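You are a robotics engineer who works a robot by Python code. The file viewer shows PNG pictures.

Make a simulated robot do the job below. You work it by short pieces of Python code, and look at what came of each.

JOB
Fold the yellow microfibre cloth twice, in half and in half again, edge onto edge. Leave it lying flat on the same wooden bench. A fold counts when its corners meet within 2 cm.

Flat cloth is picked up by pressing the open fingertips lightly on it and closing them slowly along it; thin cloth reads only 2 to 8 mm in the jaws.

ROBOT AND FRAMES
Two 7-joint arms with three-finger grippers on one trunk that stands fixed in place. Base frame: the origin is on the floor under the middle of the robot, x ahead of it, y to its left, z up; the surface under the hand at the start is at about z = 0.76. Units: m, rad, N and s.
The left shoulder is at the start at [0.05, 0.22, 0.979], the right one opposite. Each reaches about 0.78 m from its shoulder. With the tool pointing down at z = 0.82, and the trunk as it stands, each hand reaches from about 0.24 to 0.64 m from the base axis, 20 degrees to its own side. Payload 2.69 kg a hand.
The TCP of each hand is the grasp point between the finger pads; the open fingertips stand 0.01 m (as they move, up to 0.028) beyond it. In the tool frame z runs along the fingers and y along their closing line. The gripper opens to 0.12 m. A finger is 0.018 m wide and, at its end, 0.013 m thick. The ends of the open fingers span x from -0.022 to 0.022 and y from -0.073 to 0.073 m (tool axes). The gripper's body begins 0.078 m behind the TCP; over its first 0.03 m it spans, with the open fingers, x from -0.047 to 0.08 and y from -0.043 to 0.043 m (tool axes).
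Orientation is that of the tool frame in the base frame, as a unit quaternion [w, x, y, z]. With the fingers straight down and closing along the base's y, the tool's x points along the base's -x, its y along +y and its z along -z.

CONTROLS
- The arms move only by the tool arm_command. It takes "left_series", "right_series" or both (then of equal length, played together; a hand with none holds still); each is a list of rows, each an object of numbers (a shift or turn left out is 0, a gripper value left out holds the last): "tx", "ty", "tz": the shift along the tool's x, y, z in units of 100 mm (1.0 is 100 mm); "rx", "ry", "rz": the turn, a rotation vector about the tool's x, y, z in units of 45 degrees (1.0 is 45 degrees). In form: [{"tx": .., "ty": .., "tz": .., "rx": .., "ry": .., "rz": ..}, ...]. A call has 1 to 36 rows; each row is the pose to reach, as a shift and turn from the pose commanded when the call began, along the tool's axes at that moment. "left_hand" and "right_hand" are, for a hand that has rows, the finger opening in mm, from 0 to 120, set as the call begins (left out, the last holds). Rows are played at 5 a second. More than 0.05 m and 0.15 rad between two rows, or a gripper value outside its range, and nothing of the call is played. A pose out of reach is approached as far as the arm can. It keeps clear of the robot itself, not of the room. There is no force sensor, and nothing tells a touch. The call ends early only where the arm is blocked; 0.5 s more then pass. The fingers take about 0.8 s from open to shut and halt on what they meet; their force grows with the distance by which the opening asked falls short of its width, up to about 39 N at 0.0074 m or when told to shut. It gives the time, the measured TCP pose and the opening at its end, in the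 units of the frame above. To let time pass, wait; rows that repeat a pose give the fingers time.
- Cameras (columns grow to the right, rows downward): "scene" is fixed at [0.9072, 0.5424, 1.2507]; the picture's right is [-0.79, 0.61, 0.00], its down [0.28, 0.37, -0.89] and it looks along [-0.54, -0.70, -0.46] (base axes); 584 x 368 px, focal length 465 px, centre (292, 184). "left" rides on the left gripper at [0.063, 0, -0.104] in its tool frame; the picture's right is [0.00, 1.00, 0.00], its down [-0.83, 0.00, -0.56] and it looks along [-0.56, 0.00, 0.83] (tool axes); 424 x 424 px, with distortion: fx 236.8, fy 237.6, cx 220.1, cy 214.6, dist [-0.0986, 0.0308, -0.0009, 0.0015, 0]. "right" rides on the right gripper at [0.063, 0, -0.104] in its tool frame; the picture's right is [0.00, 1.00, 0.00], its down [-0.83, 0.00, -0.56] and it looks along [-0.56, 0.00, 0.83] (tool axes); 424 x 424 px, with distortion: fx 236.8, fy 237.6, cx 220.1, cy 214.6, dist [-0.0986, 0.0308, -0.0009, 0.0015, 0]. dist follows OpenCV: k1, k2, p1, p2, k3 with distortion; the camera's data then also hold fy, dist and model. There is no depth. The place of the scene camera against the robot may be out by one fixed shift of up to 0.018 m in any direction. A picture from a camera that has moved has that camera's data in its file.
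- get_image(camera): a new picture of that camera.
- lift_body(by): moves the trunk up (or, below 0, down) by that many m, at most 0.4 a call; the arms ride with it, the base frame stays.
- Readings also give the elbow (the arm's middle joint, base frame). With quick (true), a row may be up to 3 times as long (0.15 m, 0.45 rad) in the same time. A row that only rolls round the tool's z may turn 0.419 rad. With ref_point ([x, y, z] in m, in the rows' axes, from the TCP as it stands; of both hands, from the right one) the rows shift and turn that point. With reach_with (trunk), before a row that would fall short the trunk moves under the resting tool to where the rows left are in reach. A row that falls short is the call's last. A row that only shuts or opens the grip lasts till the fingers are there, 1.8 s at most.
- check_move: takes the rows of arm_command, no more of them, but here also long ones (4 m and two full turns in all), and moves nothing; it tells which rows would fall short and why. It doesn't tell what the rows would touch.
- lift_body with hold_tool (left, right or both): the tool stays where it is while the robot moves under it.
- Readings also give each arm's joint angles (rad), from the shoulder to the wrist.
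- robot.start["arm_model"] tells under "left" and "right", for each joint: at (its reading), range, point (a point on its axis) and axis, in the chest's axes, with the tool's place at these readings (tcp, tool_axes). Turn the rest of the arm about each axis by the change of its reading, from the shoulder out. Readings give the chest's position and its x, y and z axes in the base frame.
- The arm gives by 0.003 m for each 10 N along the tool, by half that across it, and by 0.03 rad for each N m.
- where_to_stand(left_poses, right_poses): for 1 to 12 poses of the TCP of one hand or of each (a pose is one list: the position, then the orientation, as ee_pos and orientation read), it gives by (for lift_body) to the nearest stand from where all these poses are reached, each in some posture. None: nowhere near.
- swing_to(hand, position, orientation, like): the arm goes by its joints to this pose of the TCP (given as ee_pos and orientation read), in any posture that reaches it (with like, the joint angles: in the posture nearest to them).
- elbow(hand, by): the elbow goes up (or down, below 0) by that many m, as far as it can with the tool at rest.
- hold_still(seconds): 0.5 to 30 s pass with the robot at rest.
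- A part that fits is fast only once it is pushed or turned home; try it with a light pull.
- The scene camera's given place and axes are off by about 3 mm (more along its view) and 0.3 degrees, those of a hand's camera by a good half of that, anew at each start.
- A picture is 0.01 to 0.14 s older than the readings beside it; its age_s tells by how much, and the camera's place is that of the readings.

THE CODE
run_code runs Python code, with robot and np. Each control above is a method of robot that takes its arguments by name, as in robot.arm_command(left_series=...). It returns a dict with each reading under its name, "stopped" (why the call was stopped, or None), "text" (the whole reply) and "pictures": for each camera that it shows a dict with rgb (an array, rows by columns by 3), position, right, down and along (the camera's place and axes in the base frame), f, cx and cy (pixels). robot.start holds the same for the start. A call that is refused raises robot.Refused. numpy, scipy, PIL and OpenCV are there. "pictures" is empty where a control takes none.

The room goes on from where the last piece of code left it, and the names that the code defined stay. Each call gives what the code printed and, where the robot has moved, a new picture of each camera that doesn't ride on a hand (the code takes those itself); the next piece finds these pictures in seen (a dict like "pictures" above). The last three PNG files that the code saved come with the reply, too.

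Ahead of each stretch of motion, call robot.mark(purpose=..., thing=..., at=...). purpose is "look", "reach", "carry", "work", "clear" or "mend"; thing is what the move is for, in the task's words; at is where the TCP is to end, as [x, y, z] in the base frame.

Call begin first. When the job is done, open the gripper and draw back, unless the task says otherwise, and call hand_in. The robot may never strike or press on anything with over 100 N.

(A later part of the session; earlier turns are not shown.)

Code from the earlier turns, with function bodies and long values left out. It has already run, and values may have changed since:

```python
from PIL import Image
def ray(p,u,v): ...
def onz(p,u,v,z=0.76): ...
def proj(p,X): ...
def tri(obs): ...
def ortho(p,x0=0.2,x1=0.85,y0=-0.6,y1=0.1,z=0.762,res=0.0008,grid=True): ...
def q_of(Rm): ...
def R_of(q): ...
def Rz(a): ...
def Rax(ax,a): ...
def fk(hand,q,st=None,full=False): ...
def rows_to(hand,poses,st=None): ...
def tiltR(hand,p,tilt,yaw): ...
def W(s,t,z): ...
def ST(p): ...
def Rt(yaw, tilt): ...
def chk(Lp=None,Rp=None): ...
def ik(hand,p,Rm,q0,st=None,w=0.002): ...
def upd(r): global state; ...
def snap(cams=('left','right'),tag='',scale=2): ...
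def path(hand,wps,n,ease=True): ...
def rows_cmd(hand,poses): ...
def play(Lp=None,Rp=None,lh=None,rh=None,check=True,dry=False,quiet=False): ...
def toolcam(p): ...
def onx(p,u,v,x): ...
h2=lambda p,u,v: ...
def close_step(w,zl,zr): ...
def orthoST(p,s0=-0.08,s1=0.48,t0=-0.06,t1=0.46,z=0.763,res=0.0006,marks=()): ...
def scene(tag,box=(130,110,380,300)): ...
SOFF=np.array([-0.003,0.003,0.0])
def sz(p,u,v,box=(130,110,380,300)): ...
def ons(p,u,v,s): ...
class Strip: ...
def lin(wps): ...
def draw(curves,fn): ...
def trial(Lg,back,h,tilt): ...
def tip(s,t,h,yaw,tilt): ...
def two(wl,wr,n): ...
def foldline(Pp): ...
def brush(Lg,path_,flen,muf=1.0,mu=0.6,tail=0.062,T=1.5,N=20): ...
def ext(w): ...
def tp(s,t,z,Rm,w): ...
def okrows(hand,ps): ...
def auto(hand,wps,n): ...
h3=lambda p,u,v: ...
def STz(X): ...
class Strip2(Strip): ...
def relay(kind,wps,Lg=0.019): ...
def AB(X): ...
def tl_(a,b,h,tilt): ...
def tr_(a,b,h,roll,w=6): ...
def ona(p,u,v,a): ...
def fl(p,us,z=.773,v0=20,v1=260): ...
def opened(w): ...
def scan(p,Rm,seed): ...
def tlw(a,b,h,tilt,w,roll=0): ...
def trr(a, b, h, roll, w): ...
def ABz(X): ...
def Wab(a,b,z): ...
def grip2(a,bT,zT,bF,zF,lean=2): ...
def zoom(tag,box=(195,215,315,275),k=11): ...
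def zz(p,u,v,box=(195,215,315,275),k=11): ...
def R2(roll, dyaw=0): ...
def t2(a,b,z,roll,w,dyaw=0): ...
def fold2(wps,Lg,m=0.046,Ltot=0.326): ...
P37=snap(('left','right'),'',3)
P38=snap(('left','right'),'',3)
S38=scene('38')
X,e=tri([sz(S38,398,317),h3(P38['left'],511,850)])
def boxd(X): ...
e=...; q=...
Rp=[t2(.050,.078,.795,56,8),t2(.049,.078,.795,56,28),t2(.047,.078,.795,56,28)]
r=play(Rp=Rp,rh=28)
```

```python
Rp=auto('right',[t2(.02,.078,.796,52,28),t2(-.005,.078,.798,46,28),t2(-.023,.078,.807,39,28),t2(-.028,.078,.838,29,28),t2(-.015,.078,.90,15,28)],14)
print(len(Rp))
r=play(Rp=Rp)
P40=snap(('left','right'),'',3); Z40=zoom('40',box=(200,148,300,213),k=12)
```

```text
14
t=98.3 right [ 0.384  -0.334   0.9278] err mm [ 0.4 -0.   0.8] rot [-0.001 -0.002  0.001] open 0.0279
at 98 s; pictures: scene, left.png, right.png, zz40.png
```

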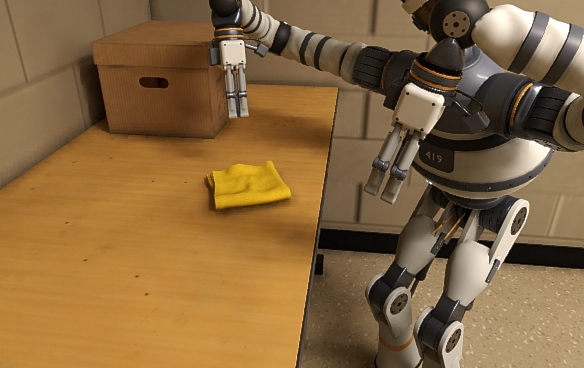

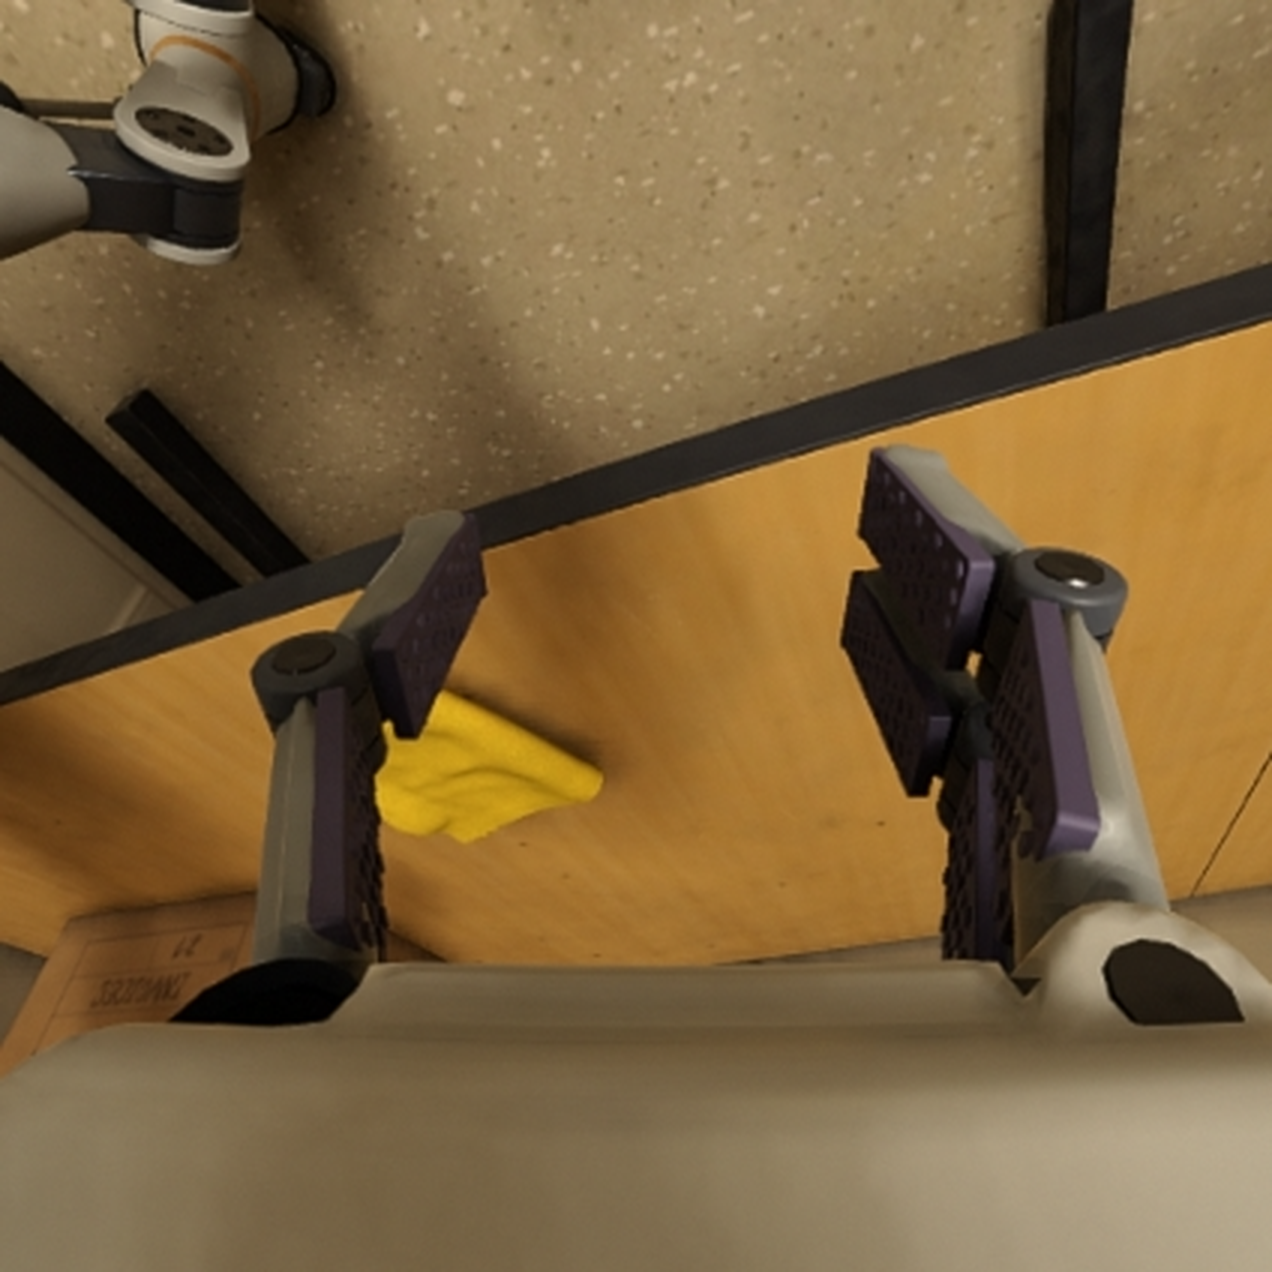

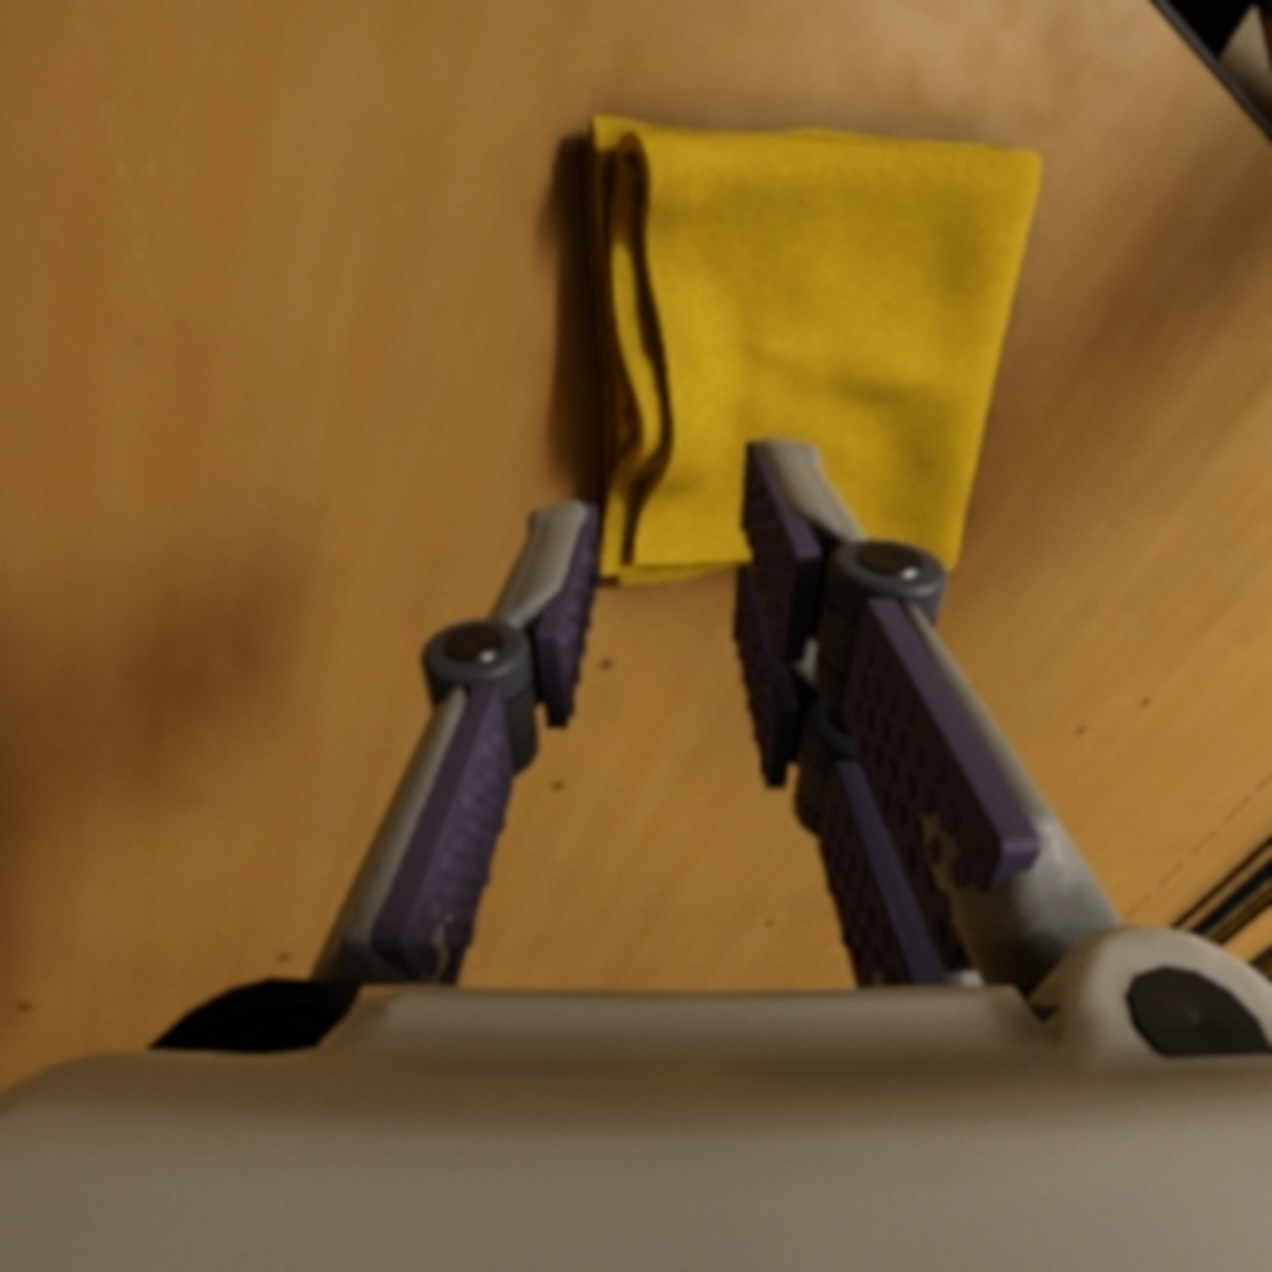

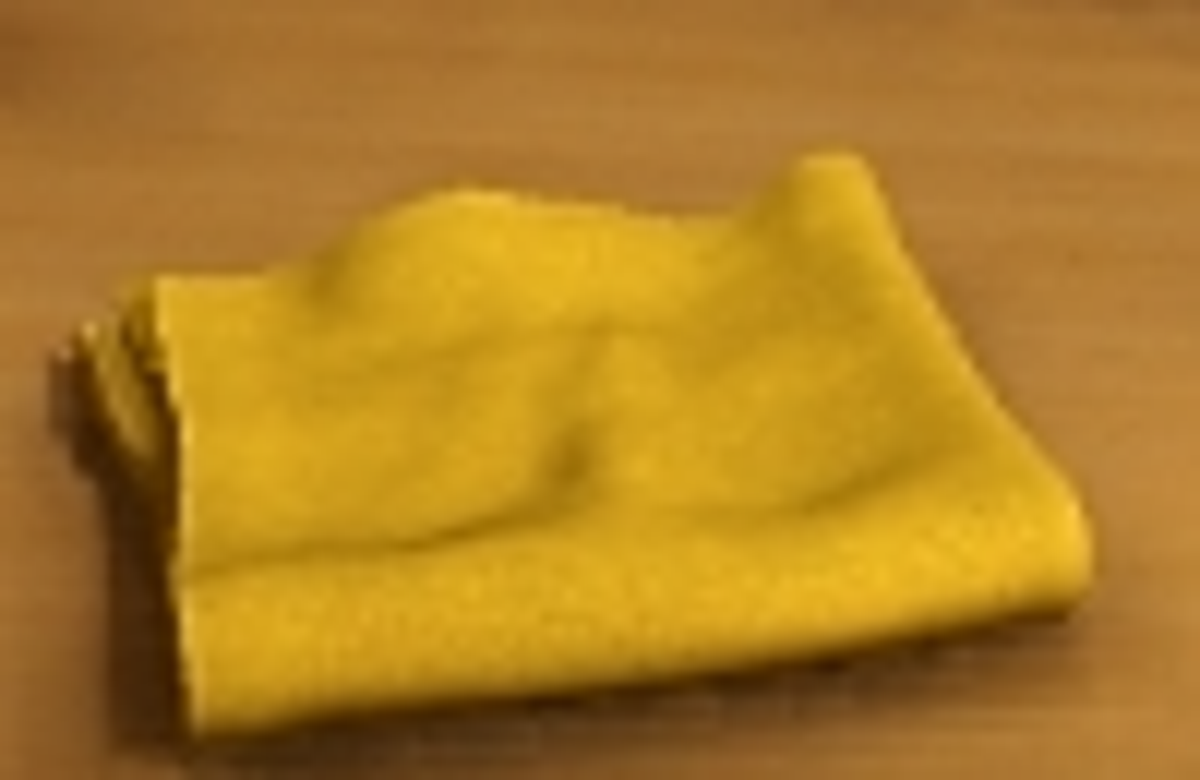

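```python
def avgimg(cam,n=8):
    ps=[robot.get_image(camera=cam)['pictures'][cam] for i in range(n)]
    p=dict(ps[-1]); p['rgb']=np.mean([x['rgb'].astype(float) for x in ps],0).astype(np.uint8)
    if cam=='scene': p['position']=p['position']+SOFF
    return p
PR=avgimg('right',4); PS=avgimg('scene',6); PL=avgimg('left',4)
def crop(p,box,k,name,gain=1.0):
    a=np.clip(p['rgb'].astype(float)*gain,0,255).astype(np.uint8)
    Image.fromarray(a).crop(box).resize(((box[2]-box[0])*k,(box[3]-box[1])*k),Image.BICUBIC).save(name)
bR=(180,25,360,205); crop(PR,bR,7,'cr.png',1.3)
bS=(200,148,300,213); crop(PS,bS,12,'cs.png')
bL=(115,220,210,290); crop(PL,bL,12,'cl.png')
```

```text
at 98 s; pictures: cr.png, cs.png, cl.png
```

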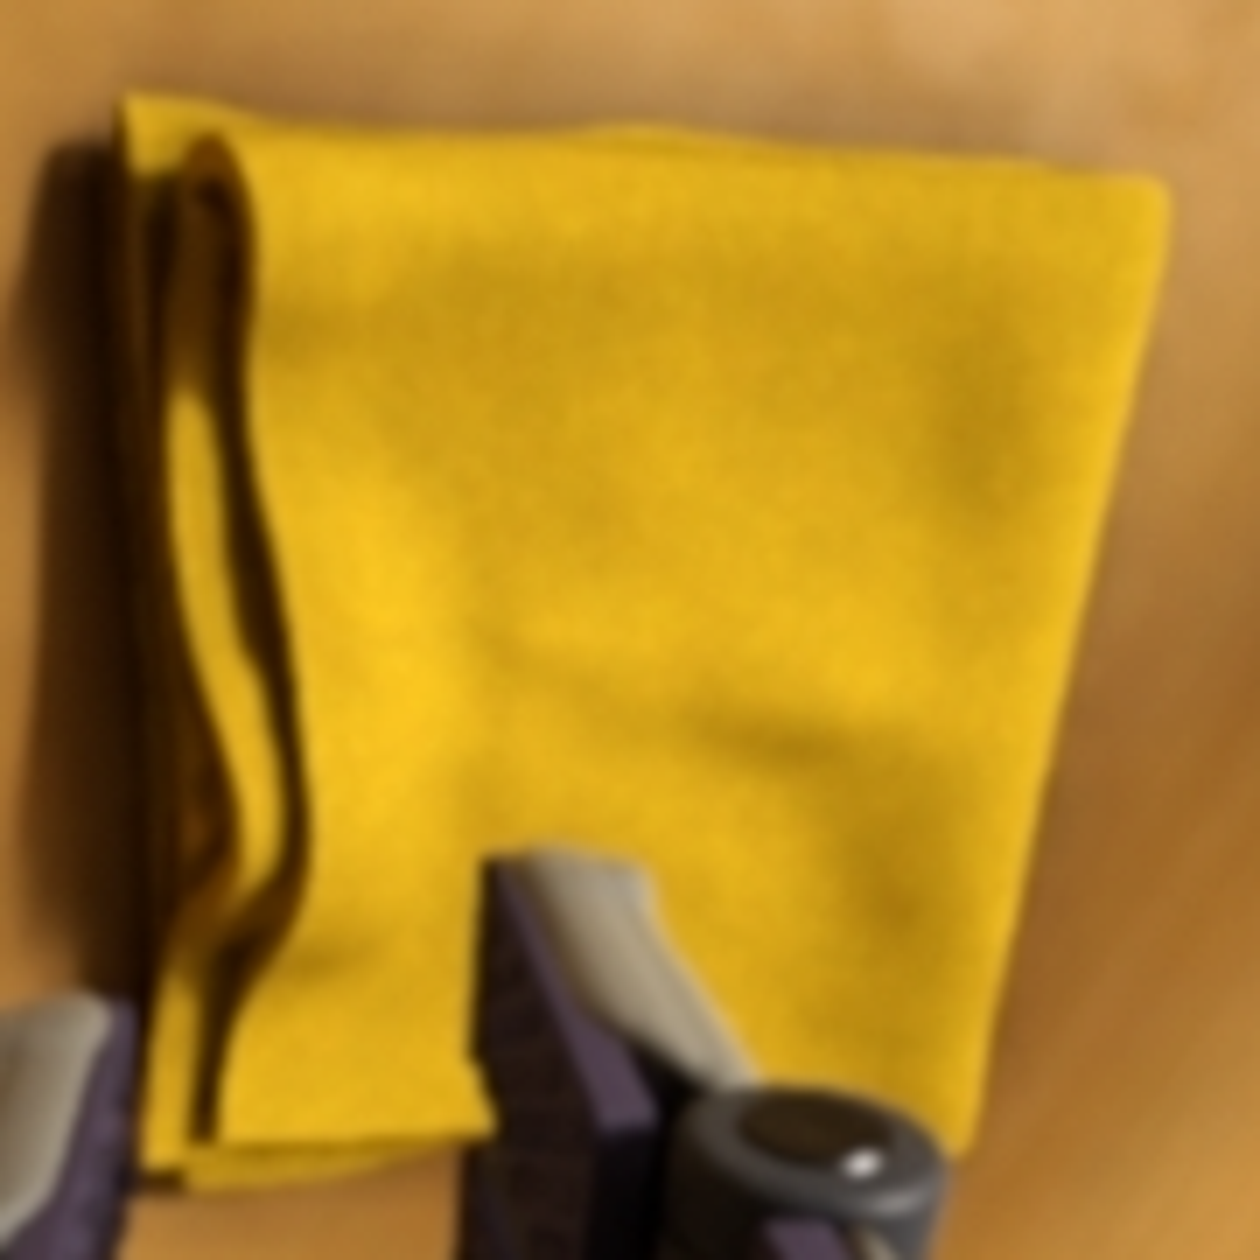

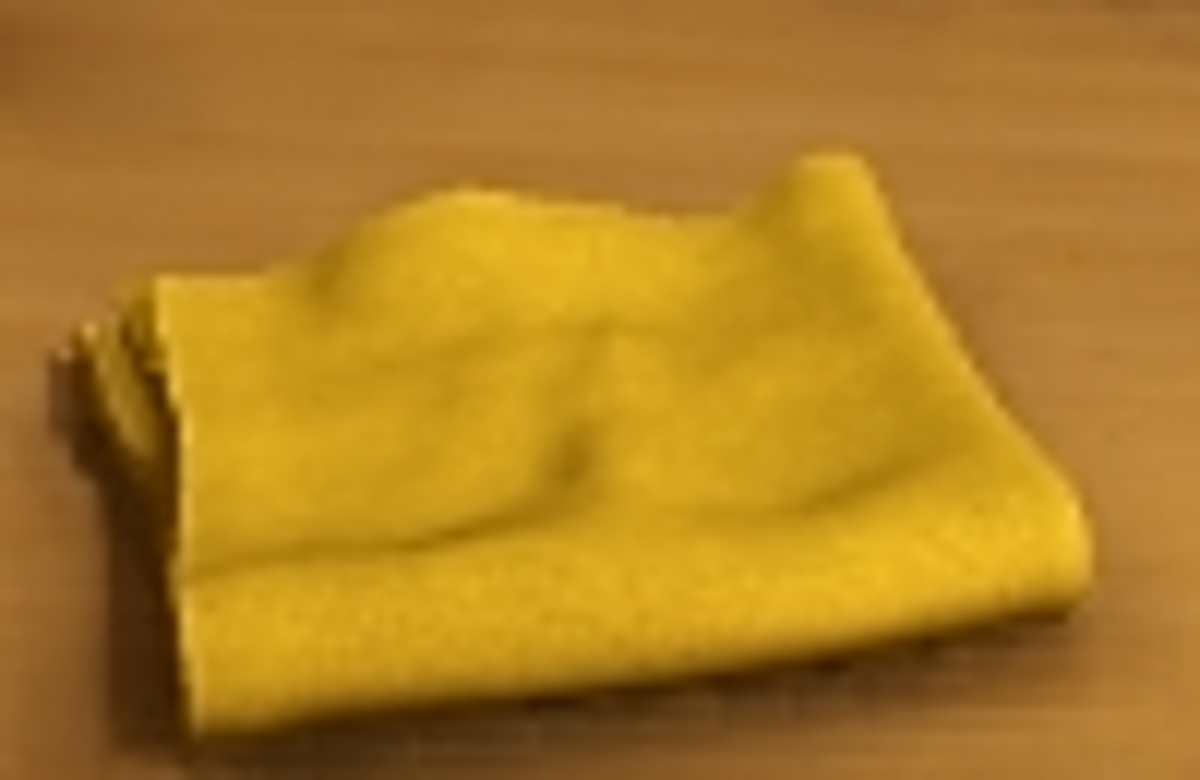

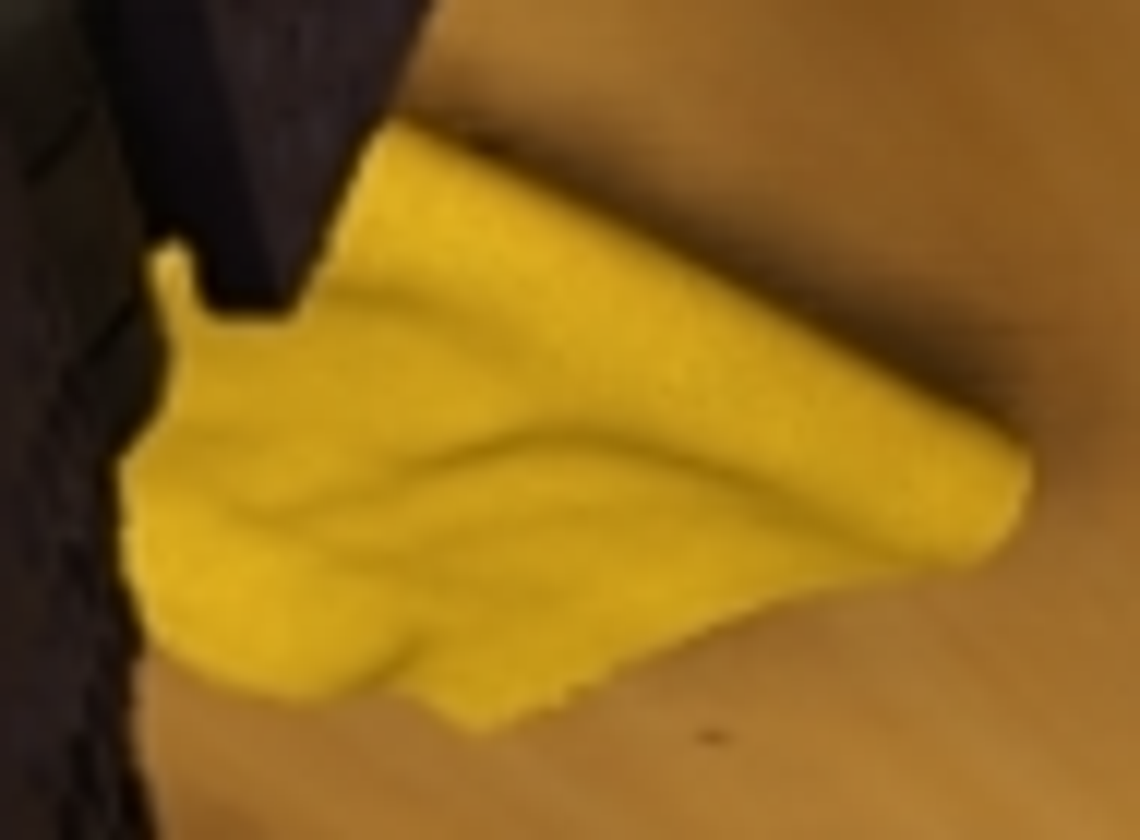

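```python
R_=lambda u,v:zz(PR,u,v,bR,7); S_=lambda u,v:zz(PS,u,v,bS,12); L_=lambda u,v:zz(PL,u,v,bL,12)
for n,o in [('C top',[R_(218,1140),S_(158,278)]),('B',[R_(143,1165),S_(125,295)]),('A',[R_(188,1190),S_(85,325)]),
            ('hump',[R_(310,840),S_(470,190)]),('top loop top',[R_(255,230),S_(830,155)]),('edge dip',[R_(248,400),S_(710,218)]),
            ('fold end loop side',[R_(1168,190),S_(1085,520)]),('fold end free',[R_(970,1140),S_(185,600),L_(1020,510)])]:
    X,e=tri(o); print(n,AB(X).round(4),round(X[2],4),e)
print('D (scene, z=.762)',AB(onz(*S_(58,355),.762)))
for z in (.764,.768,.772,.776): print(z,'A',AB(onz(*R_(188,1190),z)),'B',AB(onz(*R_(143,1165),z)),'C',AB(onz(*R_(218,1140),z)))
for z in (.77,.775,.78): print(z,'lower loop end',AB(onz(*R_(125,95),z)))
for z in (.785,.79,.795): print(z,'upper loop end',AB(onz(*R_(212,135),z)))
```

```text
C top [0.0059 0.009 ] 0.7796 [0.0007, 0.0007]
B [-0.0057  0.0029] 0.7718 [0.0003, 0.0003]
A [ 0.0024 -0.0053] 0.7699 [0.0007, 0.0007]
hump [0.0173 0.0669] 0.7957 [0.001, 0.001]
top loop top [0.0101 0.1425] 0.7894 [0.0012, 0.0012]
edge dip [0.0112 0.1199] 0.7793 [0.0035, 0.0035]
fold end loop side [0.1539 0.151 ] 0.7807 [0.0018, 0.0018]
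fold end free [ 0.1536 -0.0064] 0.7868 [0.0016, 0.0045, 0.0035]
D (scene, z=.762) [-0.0031 -0.0111]
0.764 A [ 0.0037 -0.008 ] B [-0.0045 -0.0017] C [0.0096 0.0016]
0.768 A [ 0.0029 -0.0057] B [-0.0051  0.0005] C [0.0087 0.0037]
0.772 A [ 0.0021 -0.0034] B [-0.0058  0.0027] C [0.0078 0.0058]
0.776 A [ 0.0013 -0.0012] B [-0.0065  0.0048] C [0.0069 0.0079]
0.77 lower loop end [-0.0022  0.1594]
0.775 lower loop end [-0.0031  0.1591]
0.78 lower loop end [-0.004   0.1587]
0.785 upper loop end [0.006  0.1543]
0.79 upper loop end [0.0048 0.154 ]
0.795 upper loop end [0.0037 0.1537]
at 98 s; pictures: none, as the robot has not moved
```

```python
b1=(55,250,135,310); crop(P37['right'],b1,14,'c37.png',1.8)
b2=(185,150,255,205); crop(PR,b2,16,'c40.png',1.8)
b3=(200,165,225,195); crop(PS,b3,36,'cs40.png',1.3)
```

```text
at 98 s; pictures: c37.png, c40.png, cs40.png
```

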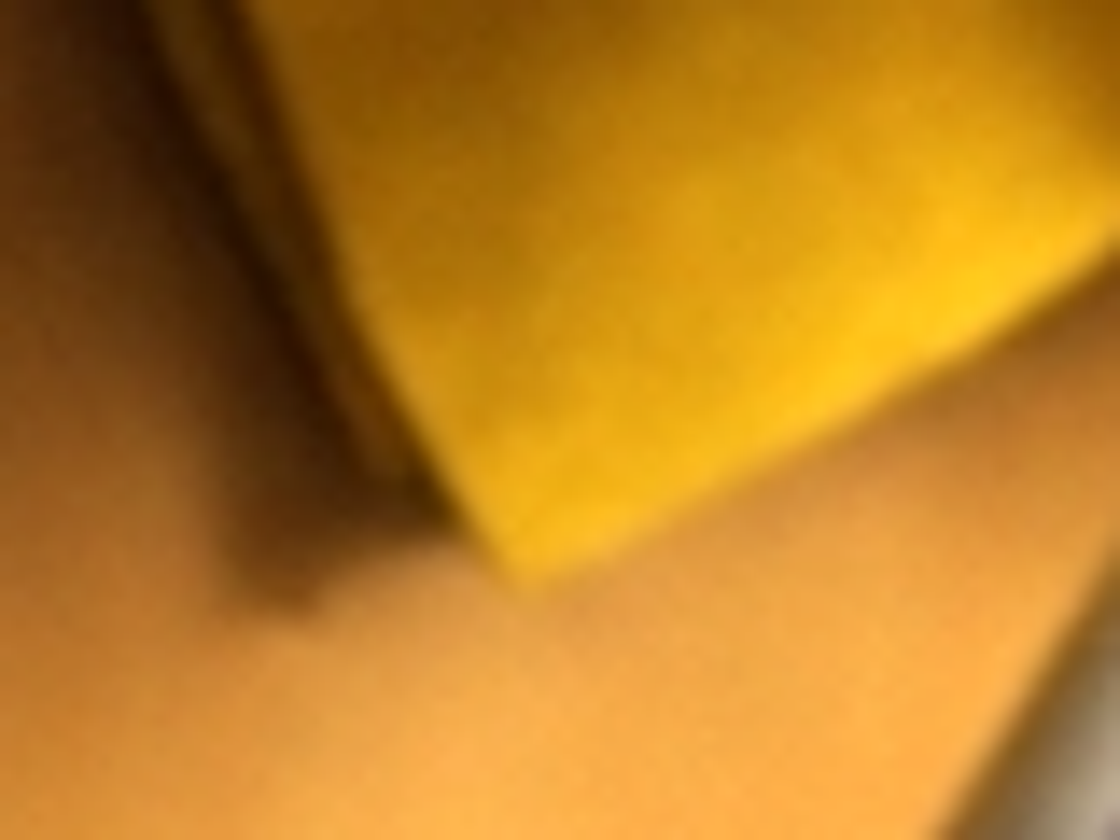

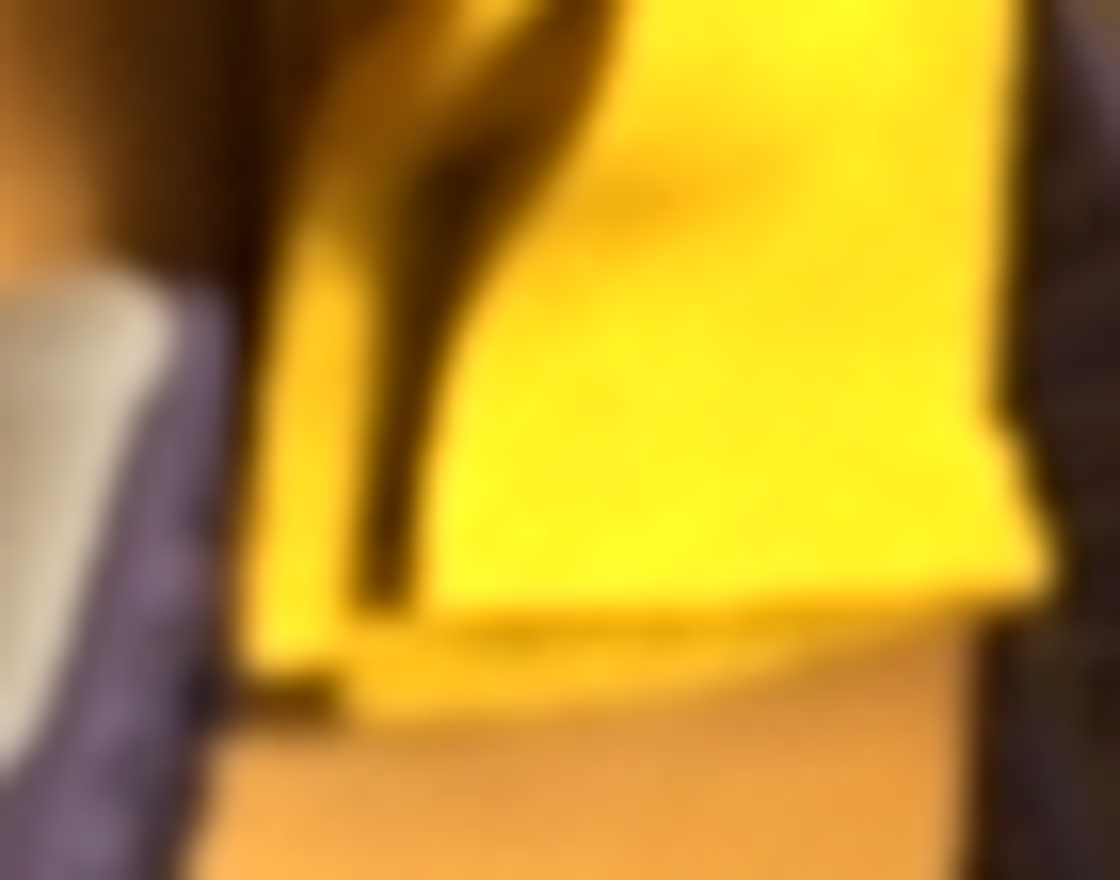

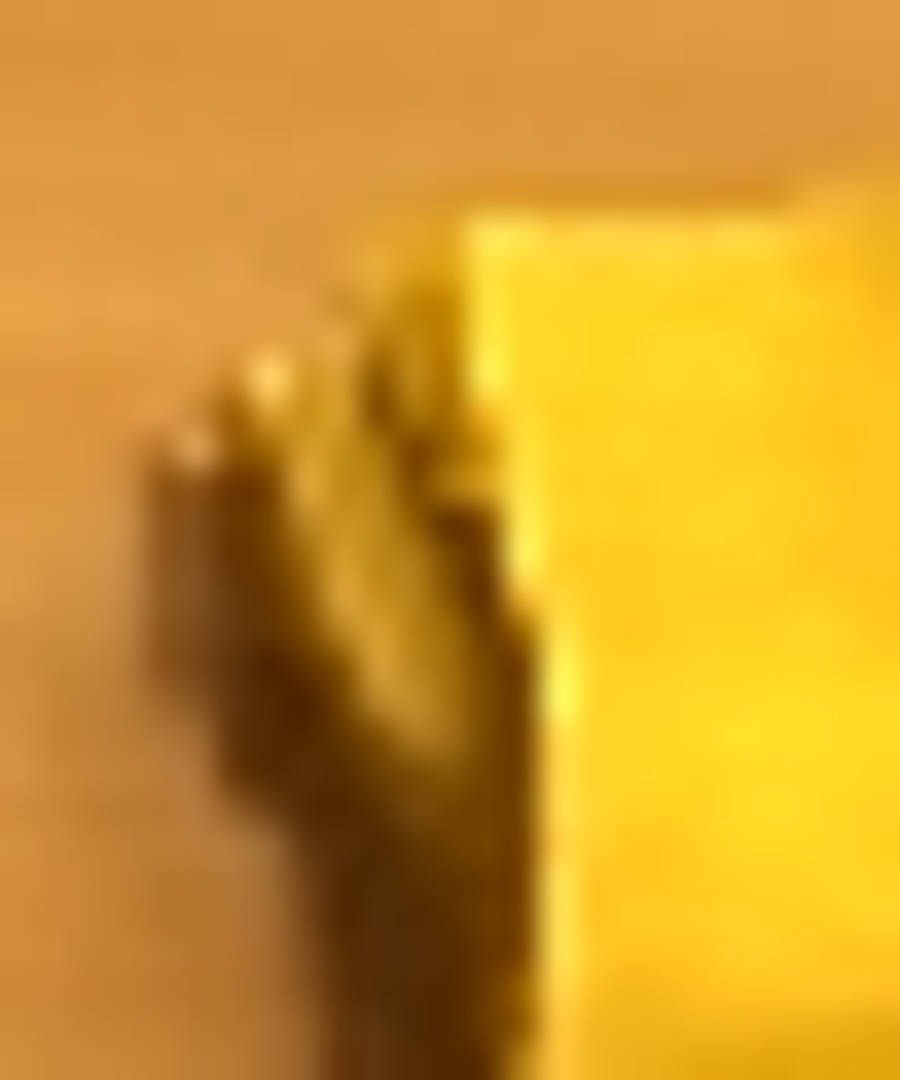

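```python
for z in (.761,.763,.765): print(z,'D',AB(onz(*zz(P37['right'],378,472,b1,14),z)))
for z in (.766,.768,.770): print(z,'A',AB(onz(*zz(P37['right'],528,597,b1,14),z)))
X,e=tri([zz(P37['right'],528,597,b1,14),zz(PR,345,725,b2,16),zz(PS,255,365,b3,36)]); print('A',AB(X),X[2],e)
X,e=tri([zz(PR,420,612,b2,16),zz(PS,468,215,b3,36)]); print('C',AB(X),X[2],e)
X,e=tri([zz(PR,248,675,b2,16),zz(PS,345,270,b3,36)]); print('B',AB(X),X[2],e)
# top edge profile: intersect with a = const planes
for (u,v) in [(158,278),(260,275),(330,250),(400,208),(470,188),(560,200),(650,213),(720,216),(770,185),(830,153),(870,165)]:
    print((u,v),[ (ona(*S_(u,v),a)[1].round(3),(ona(*S_(u,v),a)[2]+.763).round(4)) for a in (.006,.012,.018)])
```

```text
0.761 D [-0.0009 -0.0019]
0.763 D [-0.001  -0.0001]
0.765 D [-0.0011  0.0017]
0.766 A [ 0.0028 -0.0109]
0.768 A [ 0.0026 -0.009 ]
0.77 A [ 0.0025 -0.007 ]
A [ 0.0023 -0.0057] 0.7702547264288417 [0.0007, 0.0009, 0.0003]
C [0.0059 0.0087] 0.7801210095159528 [0.0008, 0.0008]
B [-0.0059  0.0014] 0.772006725063128 [0.0002, 0.0002]
(158, 278) [(np.float64(0.008), np.float64(0.78)), (np.float64(0.008), np.float64(0.7829)), (np.float64(0.007), np.float64(0.7858))]
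(260, 275) [(np.float64(0.028), np.float64(0.7778)), (np.float64(0.027), np.float64(0.7807)), (np.float64(0.026), np.float64(0.7836))]
(330, 250) [(np.float64(0.042), np.float64(0.7811)), (np.float64(0.041), np.float64(0.784)), (np.float64(0.04), np.float64(0.7869))]
(400, 208) [(np.float64(0.056), np.float64(0.7881)), (np.float64(0.055), np.float64(0.791)), (np.float64(0.054), np.float64(0.7938))]
(470, 188) [(np.float64(0.07), np.float64(0.7904)), (np.float64(0.069), np.float64(0.7933)), (np.float64(0.068), np.float64(0.7961))]
(560, 200) [(np.float64(0.088), np.float64(0.7854)), (np.float64(0.086), np.float64(0.7882)), (np.float64(0.085), np.float64(0.7911))]
(650, 213) [(np.float64(0.105), np.float64(0.78)), (np.float64(0.104), np.float64(0.7829)), (np.float64(0.103), np.float64(0.7858))]
(720, 216) [(np.float64(0.12), np.float64(0.7774)), (np.float64(0.118), np.float64(0.7803)), (np.float64(0.117), np.float64(0.7832))]
(770, 185) [(np.float64(0.13), np.float64(0.7827)), (np.float64(0.128), np.float64(0.7856)), (np.float64(0.127), np.float64(0.7884))]
(830, 153) [(np.float64(0.142), np.float64(0.7879)), (np.float64(0.141), np.float64(0.7908)), (np.float64(0.139), np.float64(0.7936))]
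(870, 165) [(np.float64(0.15), np.float64(0.7842)), (np.float64(0.149), np.float64(0.787)), (np.float64(0.147), np.float64(0.7899))]
at 98 s; pictures: none, as the robot has not moved
```

```python
robot.mark(purpose='work',thing='yellow microfibre cloth, smooth the top edge flat',at=[float(x) for x in t2(.041,.02,.7805,0,28)[0]])
Rp=auto('right',[t2(.028,.102,.83,4,28),t2(.041,.101,.79,0,28),t2(.041,.092,.7808,0,28),t2(.041,.075,.7803,0,28),t2(.041,.06,.7803,0,28)],15)
print(len(Rp)); print([np.r_[AB(p+ext(28)*Rm[:,2]),(p+ext(28)*Rm[:,2])[2]].round(3).tolist() for p,Rm in Rp])
r=play(Rp=Rp)
P41=snap(('left','right'),'',3); Z41=zoom('41',box=(200,148,300,213),k=12)
```

```text
15
[[-0.012, 0.08, 0.897], [-0.008, 0.083, 0.891], [-0.002, 0.087, 0.884], [0.004, 0.09, 0.876], [0.011, 0.094, 0.866], [0.017, 0.097, 0.854], [0.024, 0.1, 0.841], [0.029, 0.102, 0.828], [0.035, 0.104, 0.813], [0.04, 0.103, 0.799], [0.041, 0.099, 0.786], [0.041, 0.087, 0.781], [0.041, 0.075, 0.78], [0.041, 0.066, 0.78], [0.041, 0.06, 0.78]]
t=101.6 right [ 0.4223 -0.2812  0.8068] err mm [ 0.1 -0.4 -1.4] rot [0.003 0.004 0.002] open 0.0279
at 102 s; pictures: scene, left.png, right.png, zz41.png
```

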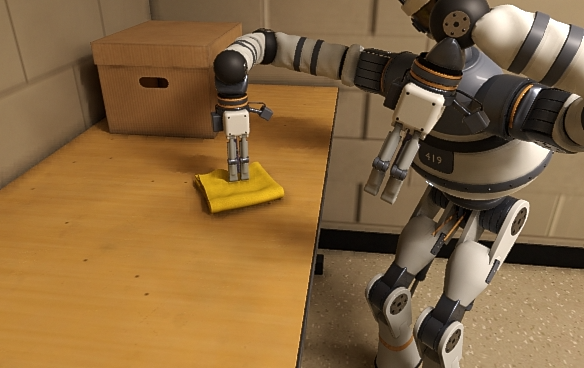

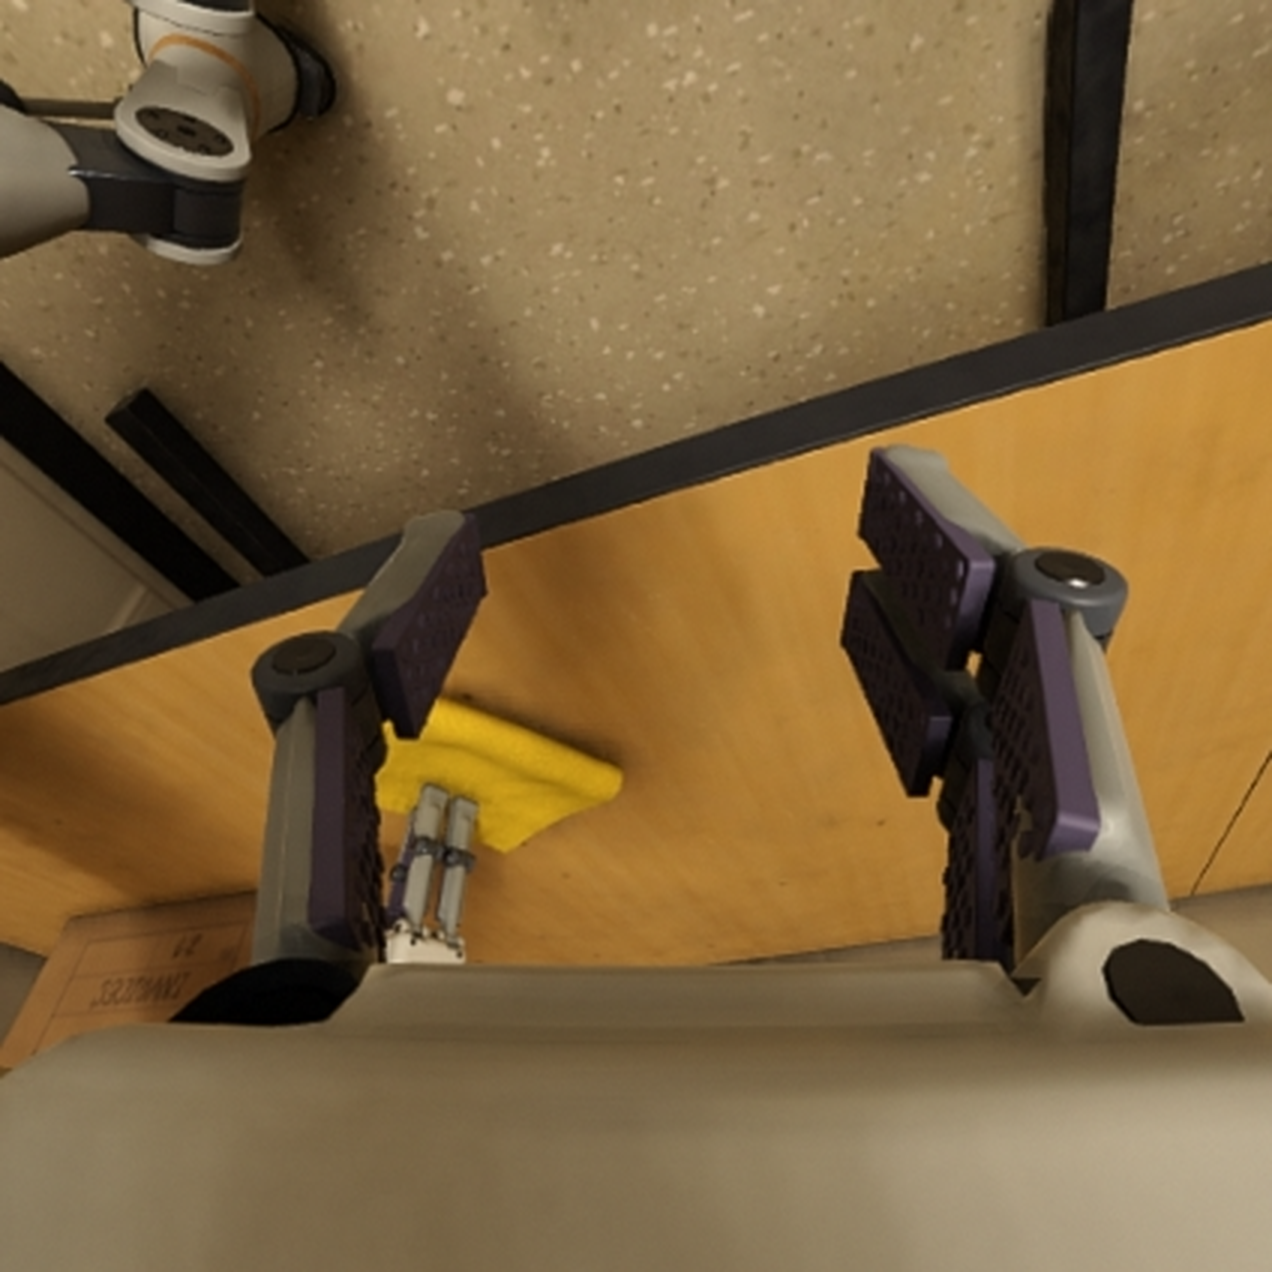

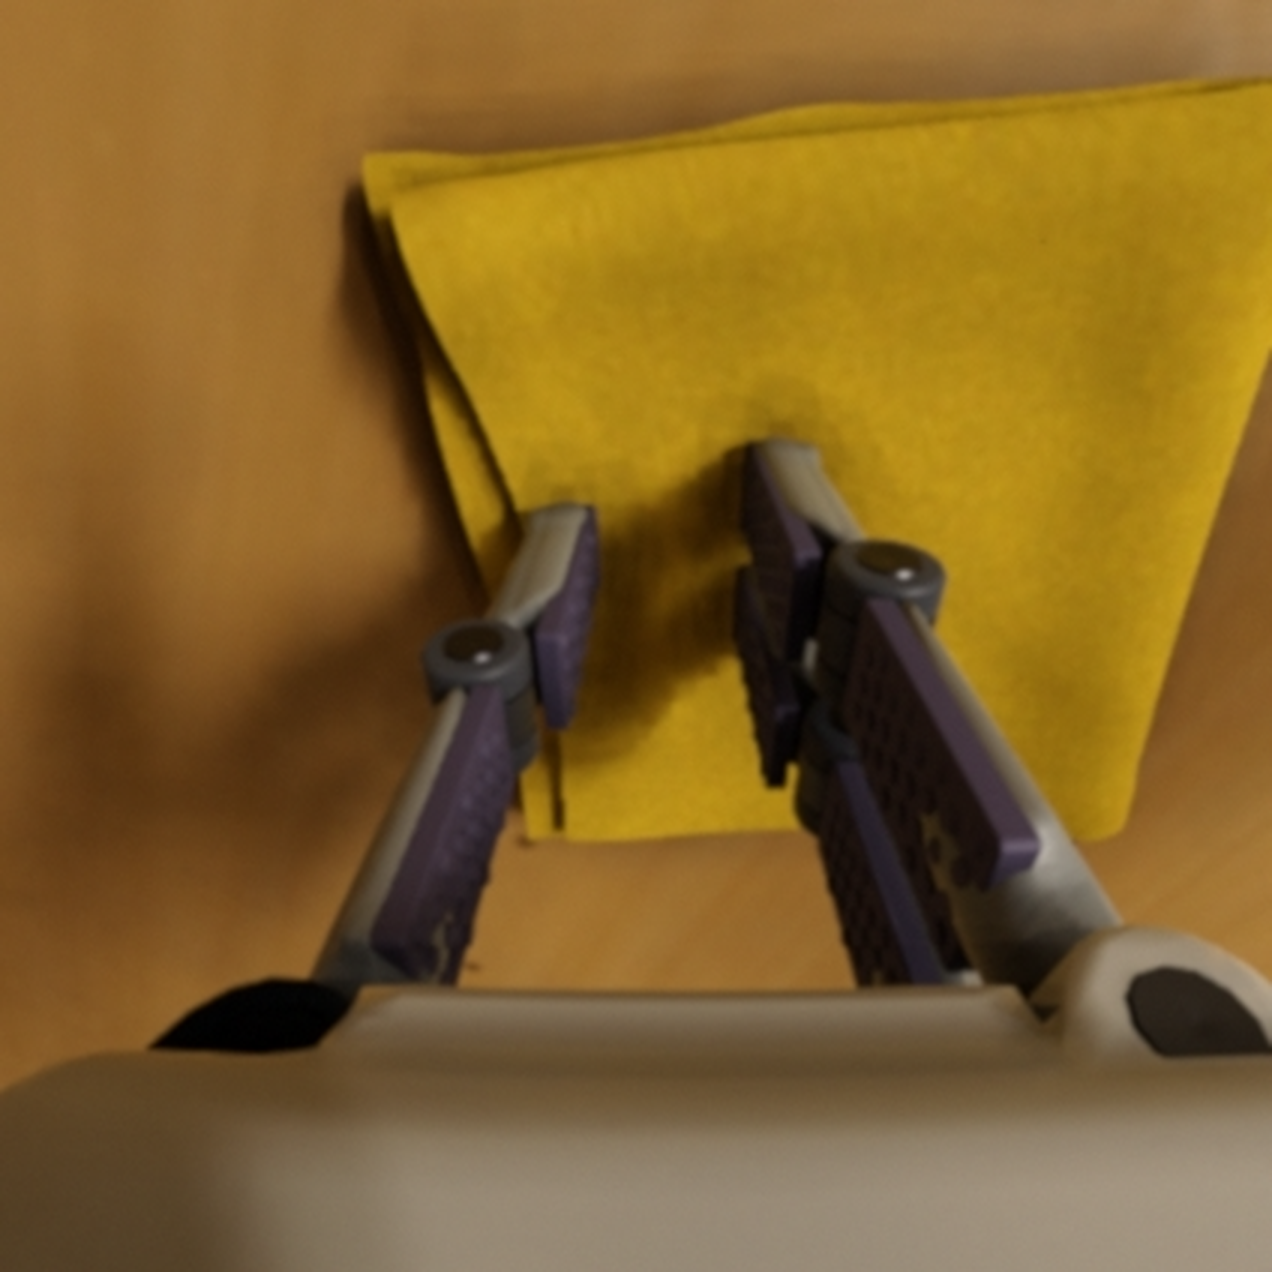

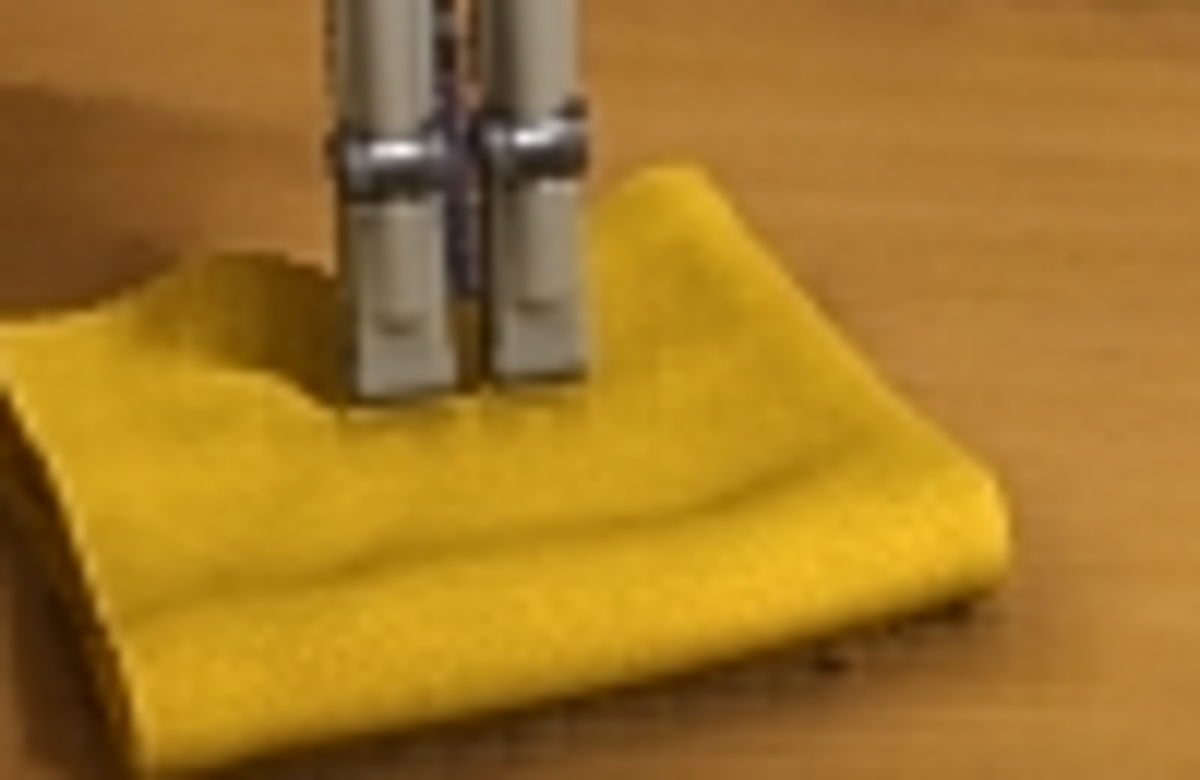

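```python
PR=avgimg('right',4); PS=avgimg('scene',6)
bS=(186,150,292,218); crop(PS,bS,12,'cs.png')
b2=(155,225,235,295); crop(PR,b2,16,'c40.png',1.5)
b3=(105,35,185,105); crop(PR,b3,16,'c41.png',1.5)
```

```text
at 102 s; pictures: cs.png, c40.png, c41.png
```

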